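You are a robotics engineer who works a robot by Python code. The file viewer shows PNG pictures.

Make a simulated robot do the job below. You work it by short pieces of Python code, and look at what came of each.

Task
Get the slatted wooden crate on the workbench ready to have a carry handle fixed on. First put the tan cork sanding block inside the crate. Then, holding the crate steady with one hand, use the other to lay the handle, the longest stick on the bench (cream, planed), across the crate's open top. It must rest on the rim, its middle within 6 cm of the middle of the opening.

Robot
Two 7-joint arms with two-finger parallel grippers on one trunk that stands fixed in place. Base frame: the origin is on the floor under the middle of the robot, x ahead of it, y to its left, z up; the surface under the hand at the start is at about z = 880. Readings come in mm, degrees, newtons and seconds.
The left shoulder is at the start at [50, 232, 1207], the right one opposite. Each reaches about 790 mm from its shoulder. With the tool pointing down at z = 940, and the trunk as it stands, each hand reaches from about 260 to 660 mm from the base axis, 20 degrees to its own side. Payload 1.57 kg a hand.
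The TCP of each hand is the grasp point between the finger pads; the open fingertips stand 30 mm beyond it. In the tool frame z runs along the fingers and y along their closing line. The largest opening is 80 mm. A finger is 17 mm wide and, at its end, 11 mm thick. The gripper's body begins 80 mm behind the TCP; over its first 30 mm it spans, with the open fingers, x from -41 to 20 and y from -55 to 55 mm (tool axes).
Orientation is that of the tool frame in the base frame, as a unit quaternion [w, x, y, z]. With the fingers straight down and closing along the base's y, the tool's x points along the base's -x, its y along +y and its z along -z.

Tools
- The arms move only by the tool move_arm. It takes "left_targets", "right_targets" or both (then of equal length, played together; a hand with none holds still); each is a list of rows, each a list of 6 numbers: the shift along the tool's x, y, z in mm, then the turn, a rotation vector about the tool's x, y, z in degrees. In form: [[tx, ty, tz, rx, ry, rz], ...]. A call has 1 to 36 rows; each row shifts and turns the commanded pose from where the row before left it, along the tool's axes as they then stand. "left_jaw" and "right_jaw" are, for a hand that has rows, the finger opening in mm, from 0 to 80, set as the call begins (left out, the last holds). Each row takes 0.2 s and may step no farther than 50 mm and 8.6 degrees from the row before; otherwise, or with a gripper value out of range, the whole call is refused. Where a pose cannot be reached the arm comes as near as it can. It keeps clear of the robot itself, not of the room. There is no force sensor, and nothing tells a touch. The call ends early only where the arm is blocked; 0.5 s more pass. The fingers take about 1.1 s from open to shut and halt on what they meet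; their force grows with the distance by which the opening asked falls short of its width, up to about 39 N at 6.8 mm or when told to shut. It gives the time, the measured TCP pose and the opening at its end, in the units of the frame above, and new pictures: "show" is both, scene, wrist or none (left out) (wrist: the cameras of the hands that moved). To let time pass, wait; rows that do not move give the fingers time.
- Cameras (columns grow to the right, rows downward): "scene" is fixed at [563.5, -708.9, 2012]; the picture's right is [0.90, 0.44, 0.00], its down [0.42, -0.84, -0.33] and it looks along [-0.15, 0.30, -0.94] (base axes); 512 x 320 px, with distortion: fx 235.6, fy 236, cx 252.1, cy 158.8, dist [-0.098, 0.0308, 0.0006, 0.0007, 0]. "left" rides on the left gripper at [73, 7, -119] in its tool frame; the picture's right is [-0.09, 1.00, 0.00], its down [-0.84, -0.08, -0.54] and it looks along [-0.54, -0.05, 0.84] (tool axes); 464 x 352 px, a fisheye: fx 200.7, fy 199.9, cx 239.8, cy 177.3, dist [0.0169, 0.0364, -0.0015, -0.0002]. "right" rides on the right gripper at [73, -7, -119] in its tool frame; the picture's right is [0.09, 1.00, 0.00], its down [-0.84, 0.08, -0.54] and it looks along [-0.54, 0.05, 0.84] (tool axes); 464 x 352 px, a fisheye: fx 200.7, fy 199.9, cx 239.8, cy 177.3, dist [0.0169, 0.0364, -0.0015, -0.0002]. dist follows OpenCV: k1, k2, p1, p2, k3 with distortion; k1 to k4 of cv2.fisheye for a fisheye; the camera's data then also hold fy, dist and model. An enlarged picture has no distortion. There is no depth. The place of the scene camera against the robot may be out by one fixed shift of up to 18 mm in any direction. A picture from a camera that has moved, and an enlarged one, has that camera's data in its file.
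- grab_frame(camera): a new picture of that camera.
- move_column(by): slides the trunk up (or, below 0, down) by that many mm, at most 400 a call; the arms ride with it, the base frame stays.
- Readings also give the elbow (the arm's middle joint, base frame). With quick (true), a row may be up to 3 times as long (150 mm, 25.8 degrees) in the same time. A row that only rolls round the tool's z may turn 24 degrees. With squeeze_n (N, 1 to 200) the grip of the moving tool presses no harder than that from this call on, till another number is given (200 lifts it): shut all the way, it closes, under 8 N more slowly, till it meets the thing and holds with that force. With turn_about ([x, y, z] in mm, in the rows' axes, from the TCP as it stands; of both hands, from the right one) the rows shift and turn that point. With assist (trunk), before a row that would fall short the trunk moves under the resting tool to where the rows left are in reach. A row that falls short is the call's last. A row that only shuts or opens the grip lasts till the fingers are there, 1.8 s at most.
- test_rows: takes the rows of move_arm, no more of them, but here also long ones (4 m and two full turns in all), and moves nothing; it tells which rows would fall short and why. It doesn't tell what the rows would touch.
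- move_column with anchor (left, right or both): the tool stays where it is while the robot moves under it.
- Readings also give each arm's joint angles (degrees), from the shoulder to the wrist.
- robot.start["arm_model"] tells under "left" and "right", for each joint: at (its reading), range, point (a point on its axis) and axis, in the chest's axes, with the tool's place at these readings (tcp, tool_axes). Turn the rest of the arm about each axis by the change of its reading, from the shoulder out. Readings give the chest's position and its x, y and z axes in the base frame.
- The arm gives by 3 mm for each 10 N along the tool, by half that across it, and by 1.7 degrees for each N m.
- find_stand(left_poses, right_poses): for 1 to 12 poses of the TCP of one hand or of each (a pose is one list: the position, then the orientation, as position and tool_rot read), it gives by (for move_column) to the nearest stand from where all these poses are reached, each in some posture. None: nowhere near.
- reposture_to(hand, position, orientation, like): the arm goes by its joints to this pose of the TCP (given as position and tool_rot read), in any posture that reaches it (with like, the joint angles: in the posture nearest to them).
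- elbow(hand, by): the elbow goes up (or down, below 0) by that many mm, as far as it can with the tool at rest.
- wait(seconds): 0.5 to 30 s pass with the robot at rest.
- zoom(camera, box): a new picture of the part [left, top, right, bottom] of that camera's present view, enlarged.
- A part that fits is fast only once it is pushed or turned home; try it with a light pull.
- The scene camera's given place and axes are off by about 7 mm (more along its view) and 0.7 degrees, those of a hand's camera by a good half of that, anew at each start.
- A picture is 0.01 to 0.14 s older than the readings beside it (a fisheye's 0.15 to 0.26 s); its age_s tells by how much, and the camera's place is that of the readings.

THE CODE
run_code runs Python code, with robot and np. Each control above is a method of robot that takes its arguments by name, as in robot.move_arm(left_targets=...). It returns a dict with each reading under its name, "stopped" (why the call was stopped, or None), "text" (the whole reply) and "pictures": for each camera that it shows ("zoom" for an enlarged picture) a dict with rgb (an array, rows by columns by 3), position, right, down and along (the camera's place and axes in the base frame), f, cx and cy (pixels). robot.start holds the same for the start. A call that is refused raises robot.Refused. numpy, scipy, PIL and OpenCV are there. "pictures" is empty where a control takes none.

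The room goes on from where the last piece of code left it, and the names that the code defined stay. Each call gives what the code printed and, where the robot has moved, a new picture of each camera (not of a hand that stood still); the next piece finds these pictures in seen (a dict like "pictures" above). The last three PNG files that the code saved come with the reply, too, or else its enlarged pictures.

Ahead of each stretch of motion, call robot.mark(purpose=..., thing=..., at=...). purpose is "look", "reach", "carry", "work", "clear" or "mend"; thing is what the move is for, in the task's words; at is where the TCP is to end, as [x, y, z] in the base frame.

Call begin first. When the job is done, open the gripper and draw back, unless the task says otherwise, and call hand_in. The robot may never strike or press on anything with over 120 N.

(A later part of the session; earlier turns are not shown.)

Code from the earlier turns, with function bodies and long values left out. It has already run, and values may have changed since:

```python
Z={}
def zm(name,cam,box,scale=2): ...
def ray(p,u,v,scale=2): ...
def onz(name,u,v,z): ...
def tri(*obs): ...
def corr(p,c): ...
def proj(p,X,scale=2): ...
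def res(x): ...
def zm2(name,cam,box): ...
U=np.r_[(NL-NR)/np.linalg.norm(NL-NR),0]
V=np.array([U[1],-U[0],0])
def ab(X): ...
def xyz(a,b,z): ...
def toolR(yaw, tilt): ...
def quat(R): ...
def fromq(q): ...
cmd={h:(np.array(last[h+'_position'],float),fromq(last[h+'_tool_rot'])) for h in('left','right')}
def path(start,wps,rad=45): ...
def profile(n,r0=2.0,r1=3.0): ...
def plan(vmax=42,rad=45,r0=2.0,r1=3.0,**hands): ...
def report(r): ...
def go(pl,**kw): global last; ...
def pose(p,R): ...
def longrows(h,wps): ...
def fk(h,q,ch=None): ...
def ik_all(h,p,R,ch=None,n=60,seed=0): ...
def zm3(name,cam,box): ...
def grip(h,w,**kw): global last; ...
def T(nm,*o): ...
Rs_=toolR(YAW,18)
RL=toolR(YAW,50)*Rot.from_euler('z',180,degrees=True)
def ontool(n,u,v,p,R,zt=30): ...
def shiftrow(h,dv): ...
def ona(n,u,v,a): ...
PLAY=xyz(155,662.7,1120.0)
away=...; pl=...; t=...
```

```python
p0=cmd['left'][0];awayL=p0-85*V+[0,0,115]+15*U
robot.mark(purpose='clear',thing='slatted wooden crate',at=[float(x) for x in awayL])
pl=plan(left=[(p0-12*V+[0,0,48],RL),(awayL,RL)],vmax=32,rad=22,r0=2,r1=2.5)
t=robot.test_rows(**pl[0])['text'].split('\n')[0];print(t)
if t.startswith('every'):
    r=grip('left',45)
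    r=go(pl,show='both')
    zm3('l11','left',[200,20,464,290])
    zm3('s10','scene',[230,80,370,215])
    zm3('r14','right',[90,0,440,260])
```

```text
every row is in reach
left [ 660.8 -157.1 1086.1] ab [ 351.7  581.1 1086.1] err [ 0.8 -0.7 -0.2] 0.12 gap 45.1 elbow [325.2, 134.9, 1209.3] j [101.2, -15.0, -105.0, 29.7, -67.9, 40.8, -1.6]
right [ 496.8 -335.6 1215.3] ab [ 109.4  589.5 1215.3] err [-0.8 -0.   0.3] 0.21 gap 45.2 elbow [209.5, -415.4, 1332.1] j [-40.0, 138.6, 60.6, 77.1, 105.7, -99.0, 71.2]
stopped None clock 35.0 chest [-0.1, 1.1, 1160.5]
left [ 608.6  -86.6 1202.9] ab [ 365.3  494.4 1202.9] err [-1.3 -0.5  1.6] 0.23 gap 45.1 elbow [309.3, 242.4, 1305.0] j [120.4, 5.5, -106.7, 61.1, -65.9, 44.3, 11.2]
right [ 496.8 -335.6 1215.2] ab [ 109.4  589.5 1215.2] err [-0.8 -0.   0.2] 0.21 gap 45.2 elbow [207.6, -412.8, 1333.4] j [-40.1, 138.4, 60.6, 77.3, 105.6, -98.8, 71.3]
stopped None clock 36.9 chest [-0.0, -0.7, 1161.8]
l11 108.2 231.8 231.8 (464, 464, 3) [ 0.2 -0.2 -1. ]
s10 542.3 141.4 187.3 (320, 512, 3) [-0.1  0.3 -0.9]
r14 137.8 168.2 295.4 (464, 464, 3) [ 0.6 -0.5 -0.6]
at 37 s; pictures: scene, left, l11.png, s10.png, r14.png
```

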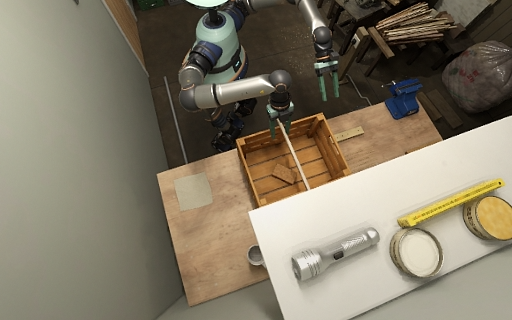

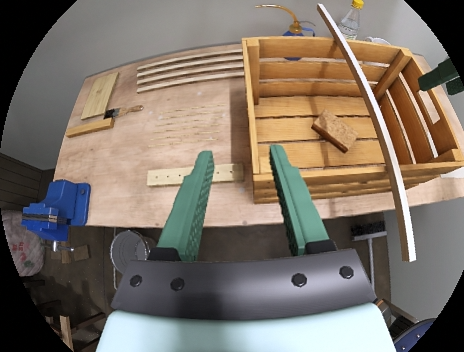

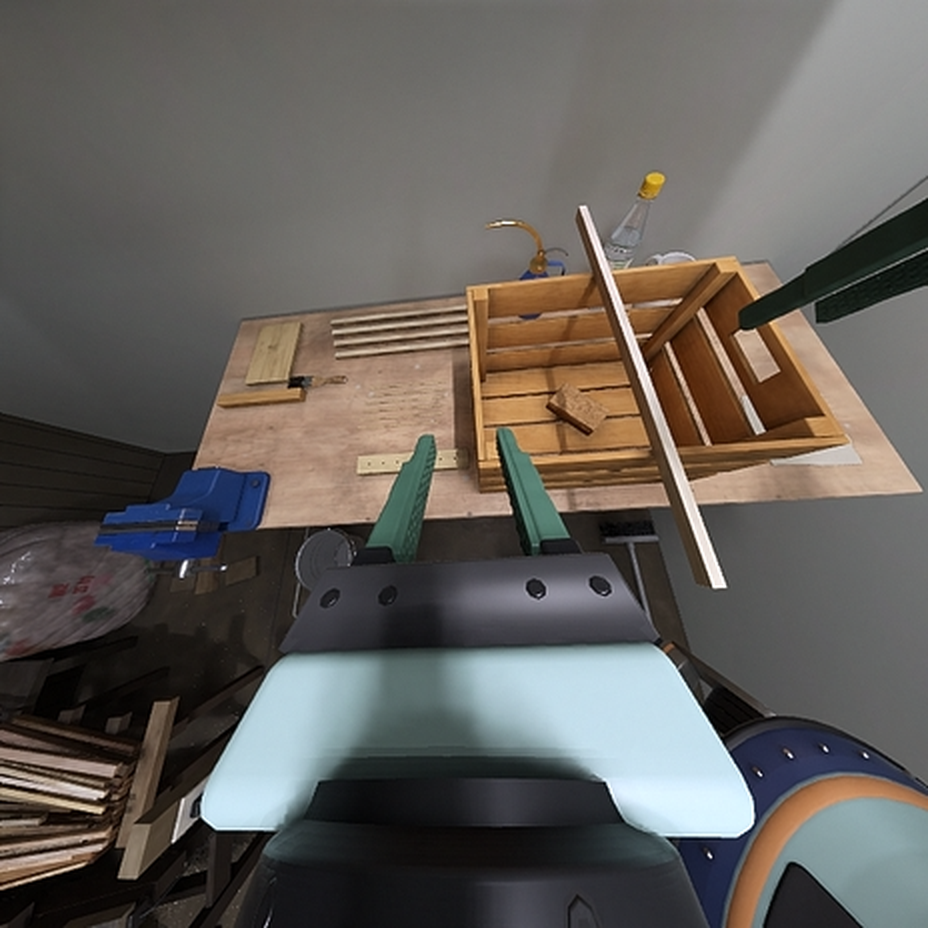

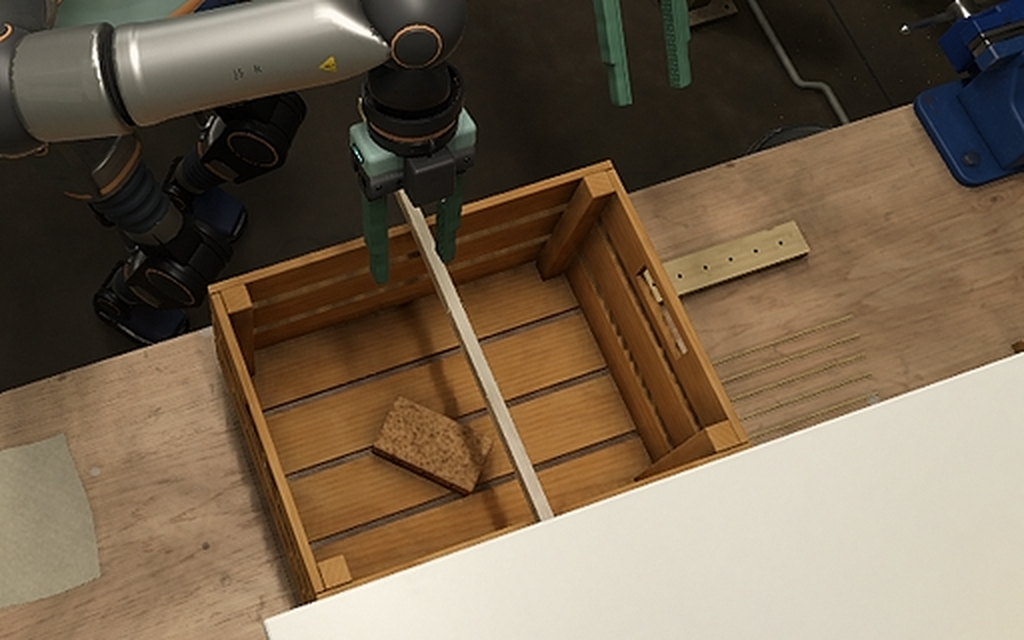

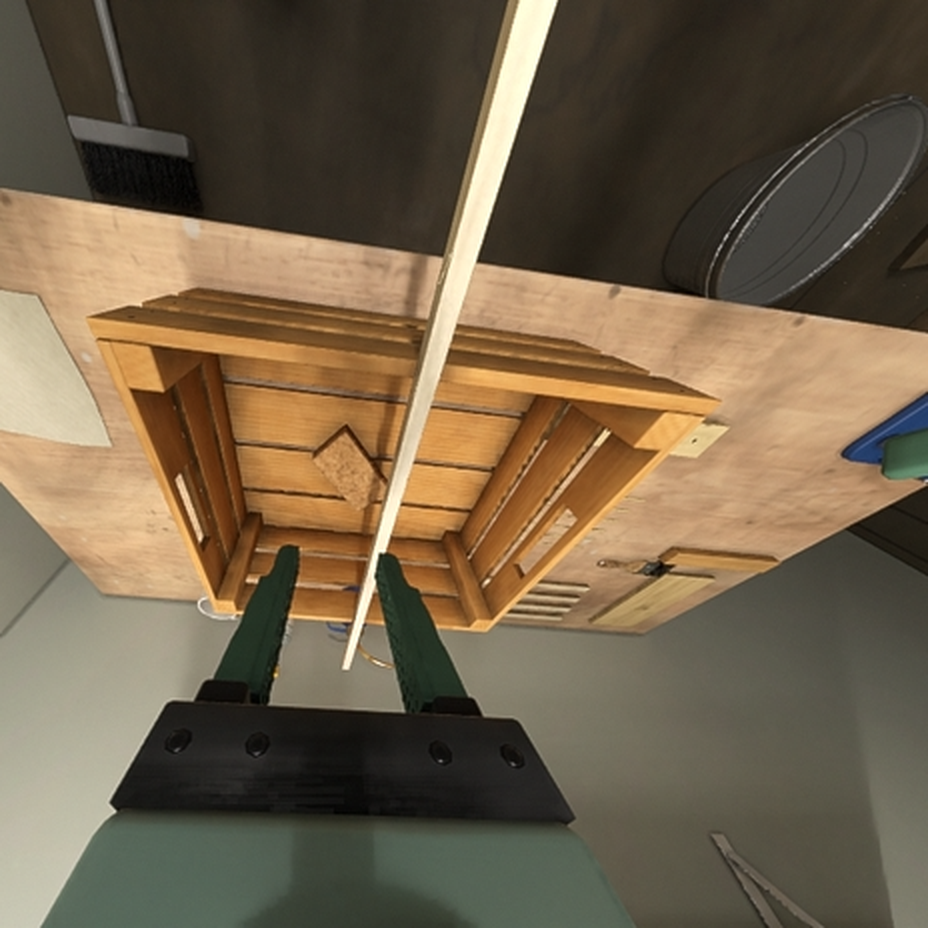

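```python
e=[ab(onz('l11',*uv,1102)) for uv in [(583,206),(719,587)]]
c=[ab(onz('l11',*uv,1086.5)) for uv in [(467,286),(736,257),(848,442),(479,469)]]
print(e,c);print('length',np.linalg.norm(e[0]-e[1]),'offset',(np.mean(e,0)-np.mean(c,0)))
```

```text
[array([ 147.5,  958.8, 1102. ]), array([ 151.7,  389.9, 1102. ])] [array([ 351.6,  827. , 1086.5]), array([ -54.3,  820.6, 1086.5]), array([ -46.8,  519.3, 1086.5]), array([ 356. ,  519.9, 1086.5])]
length 568.8729263883114 offset [-2.   2.6 15.5]
at 37 s; pictures: none, as the robot has not moved
```

Request:
hand_in()

```text
Handed in.
```

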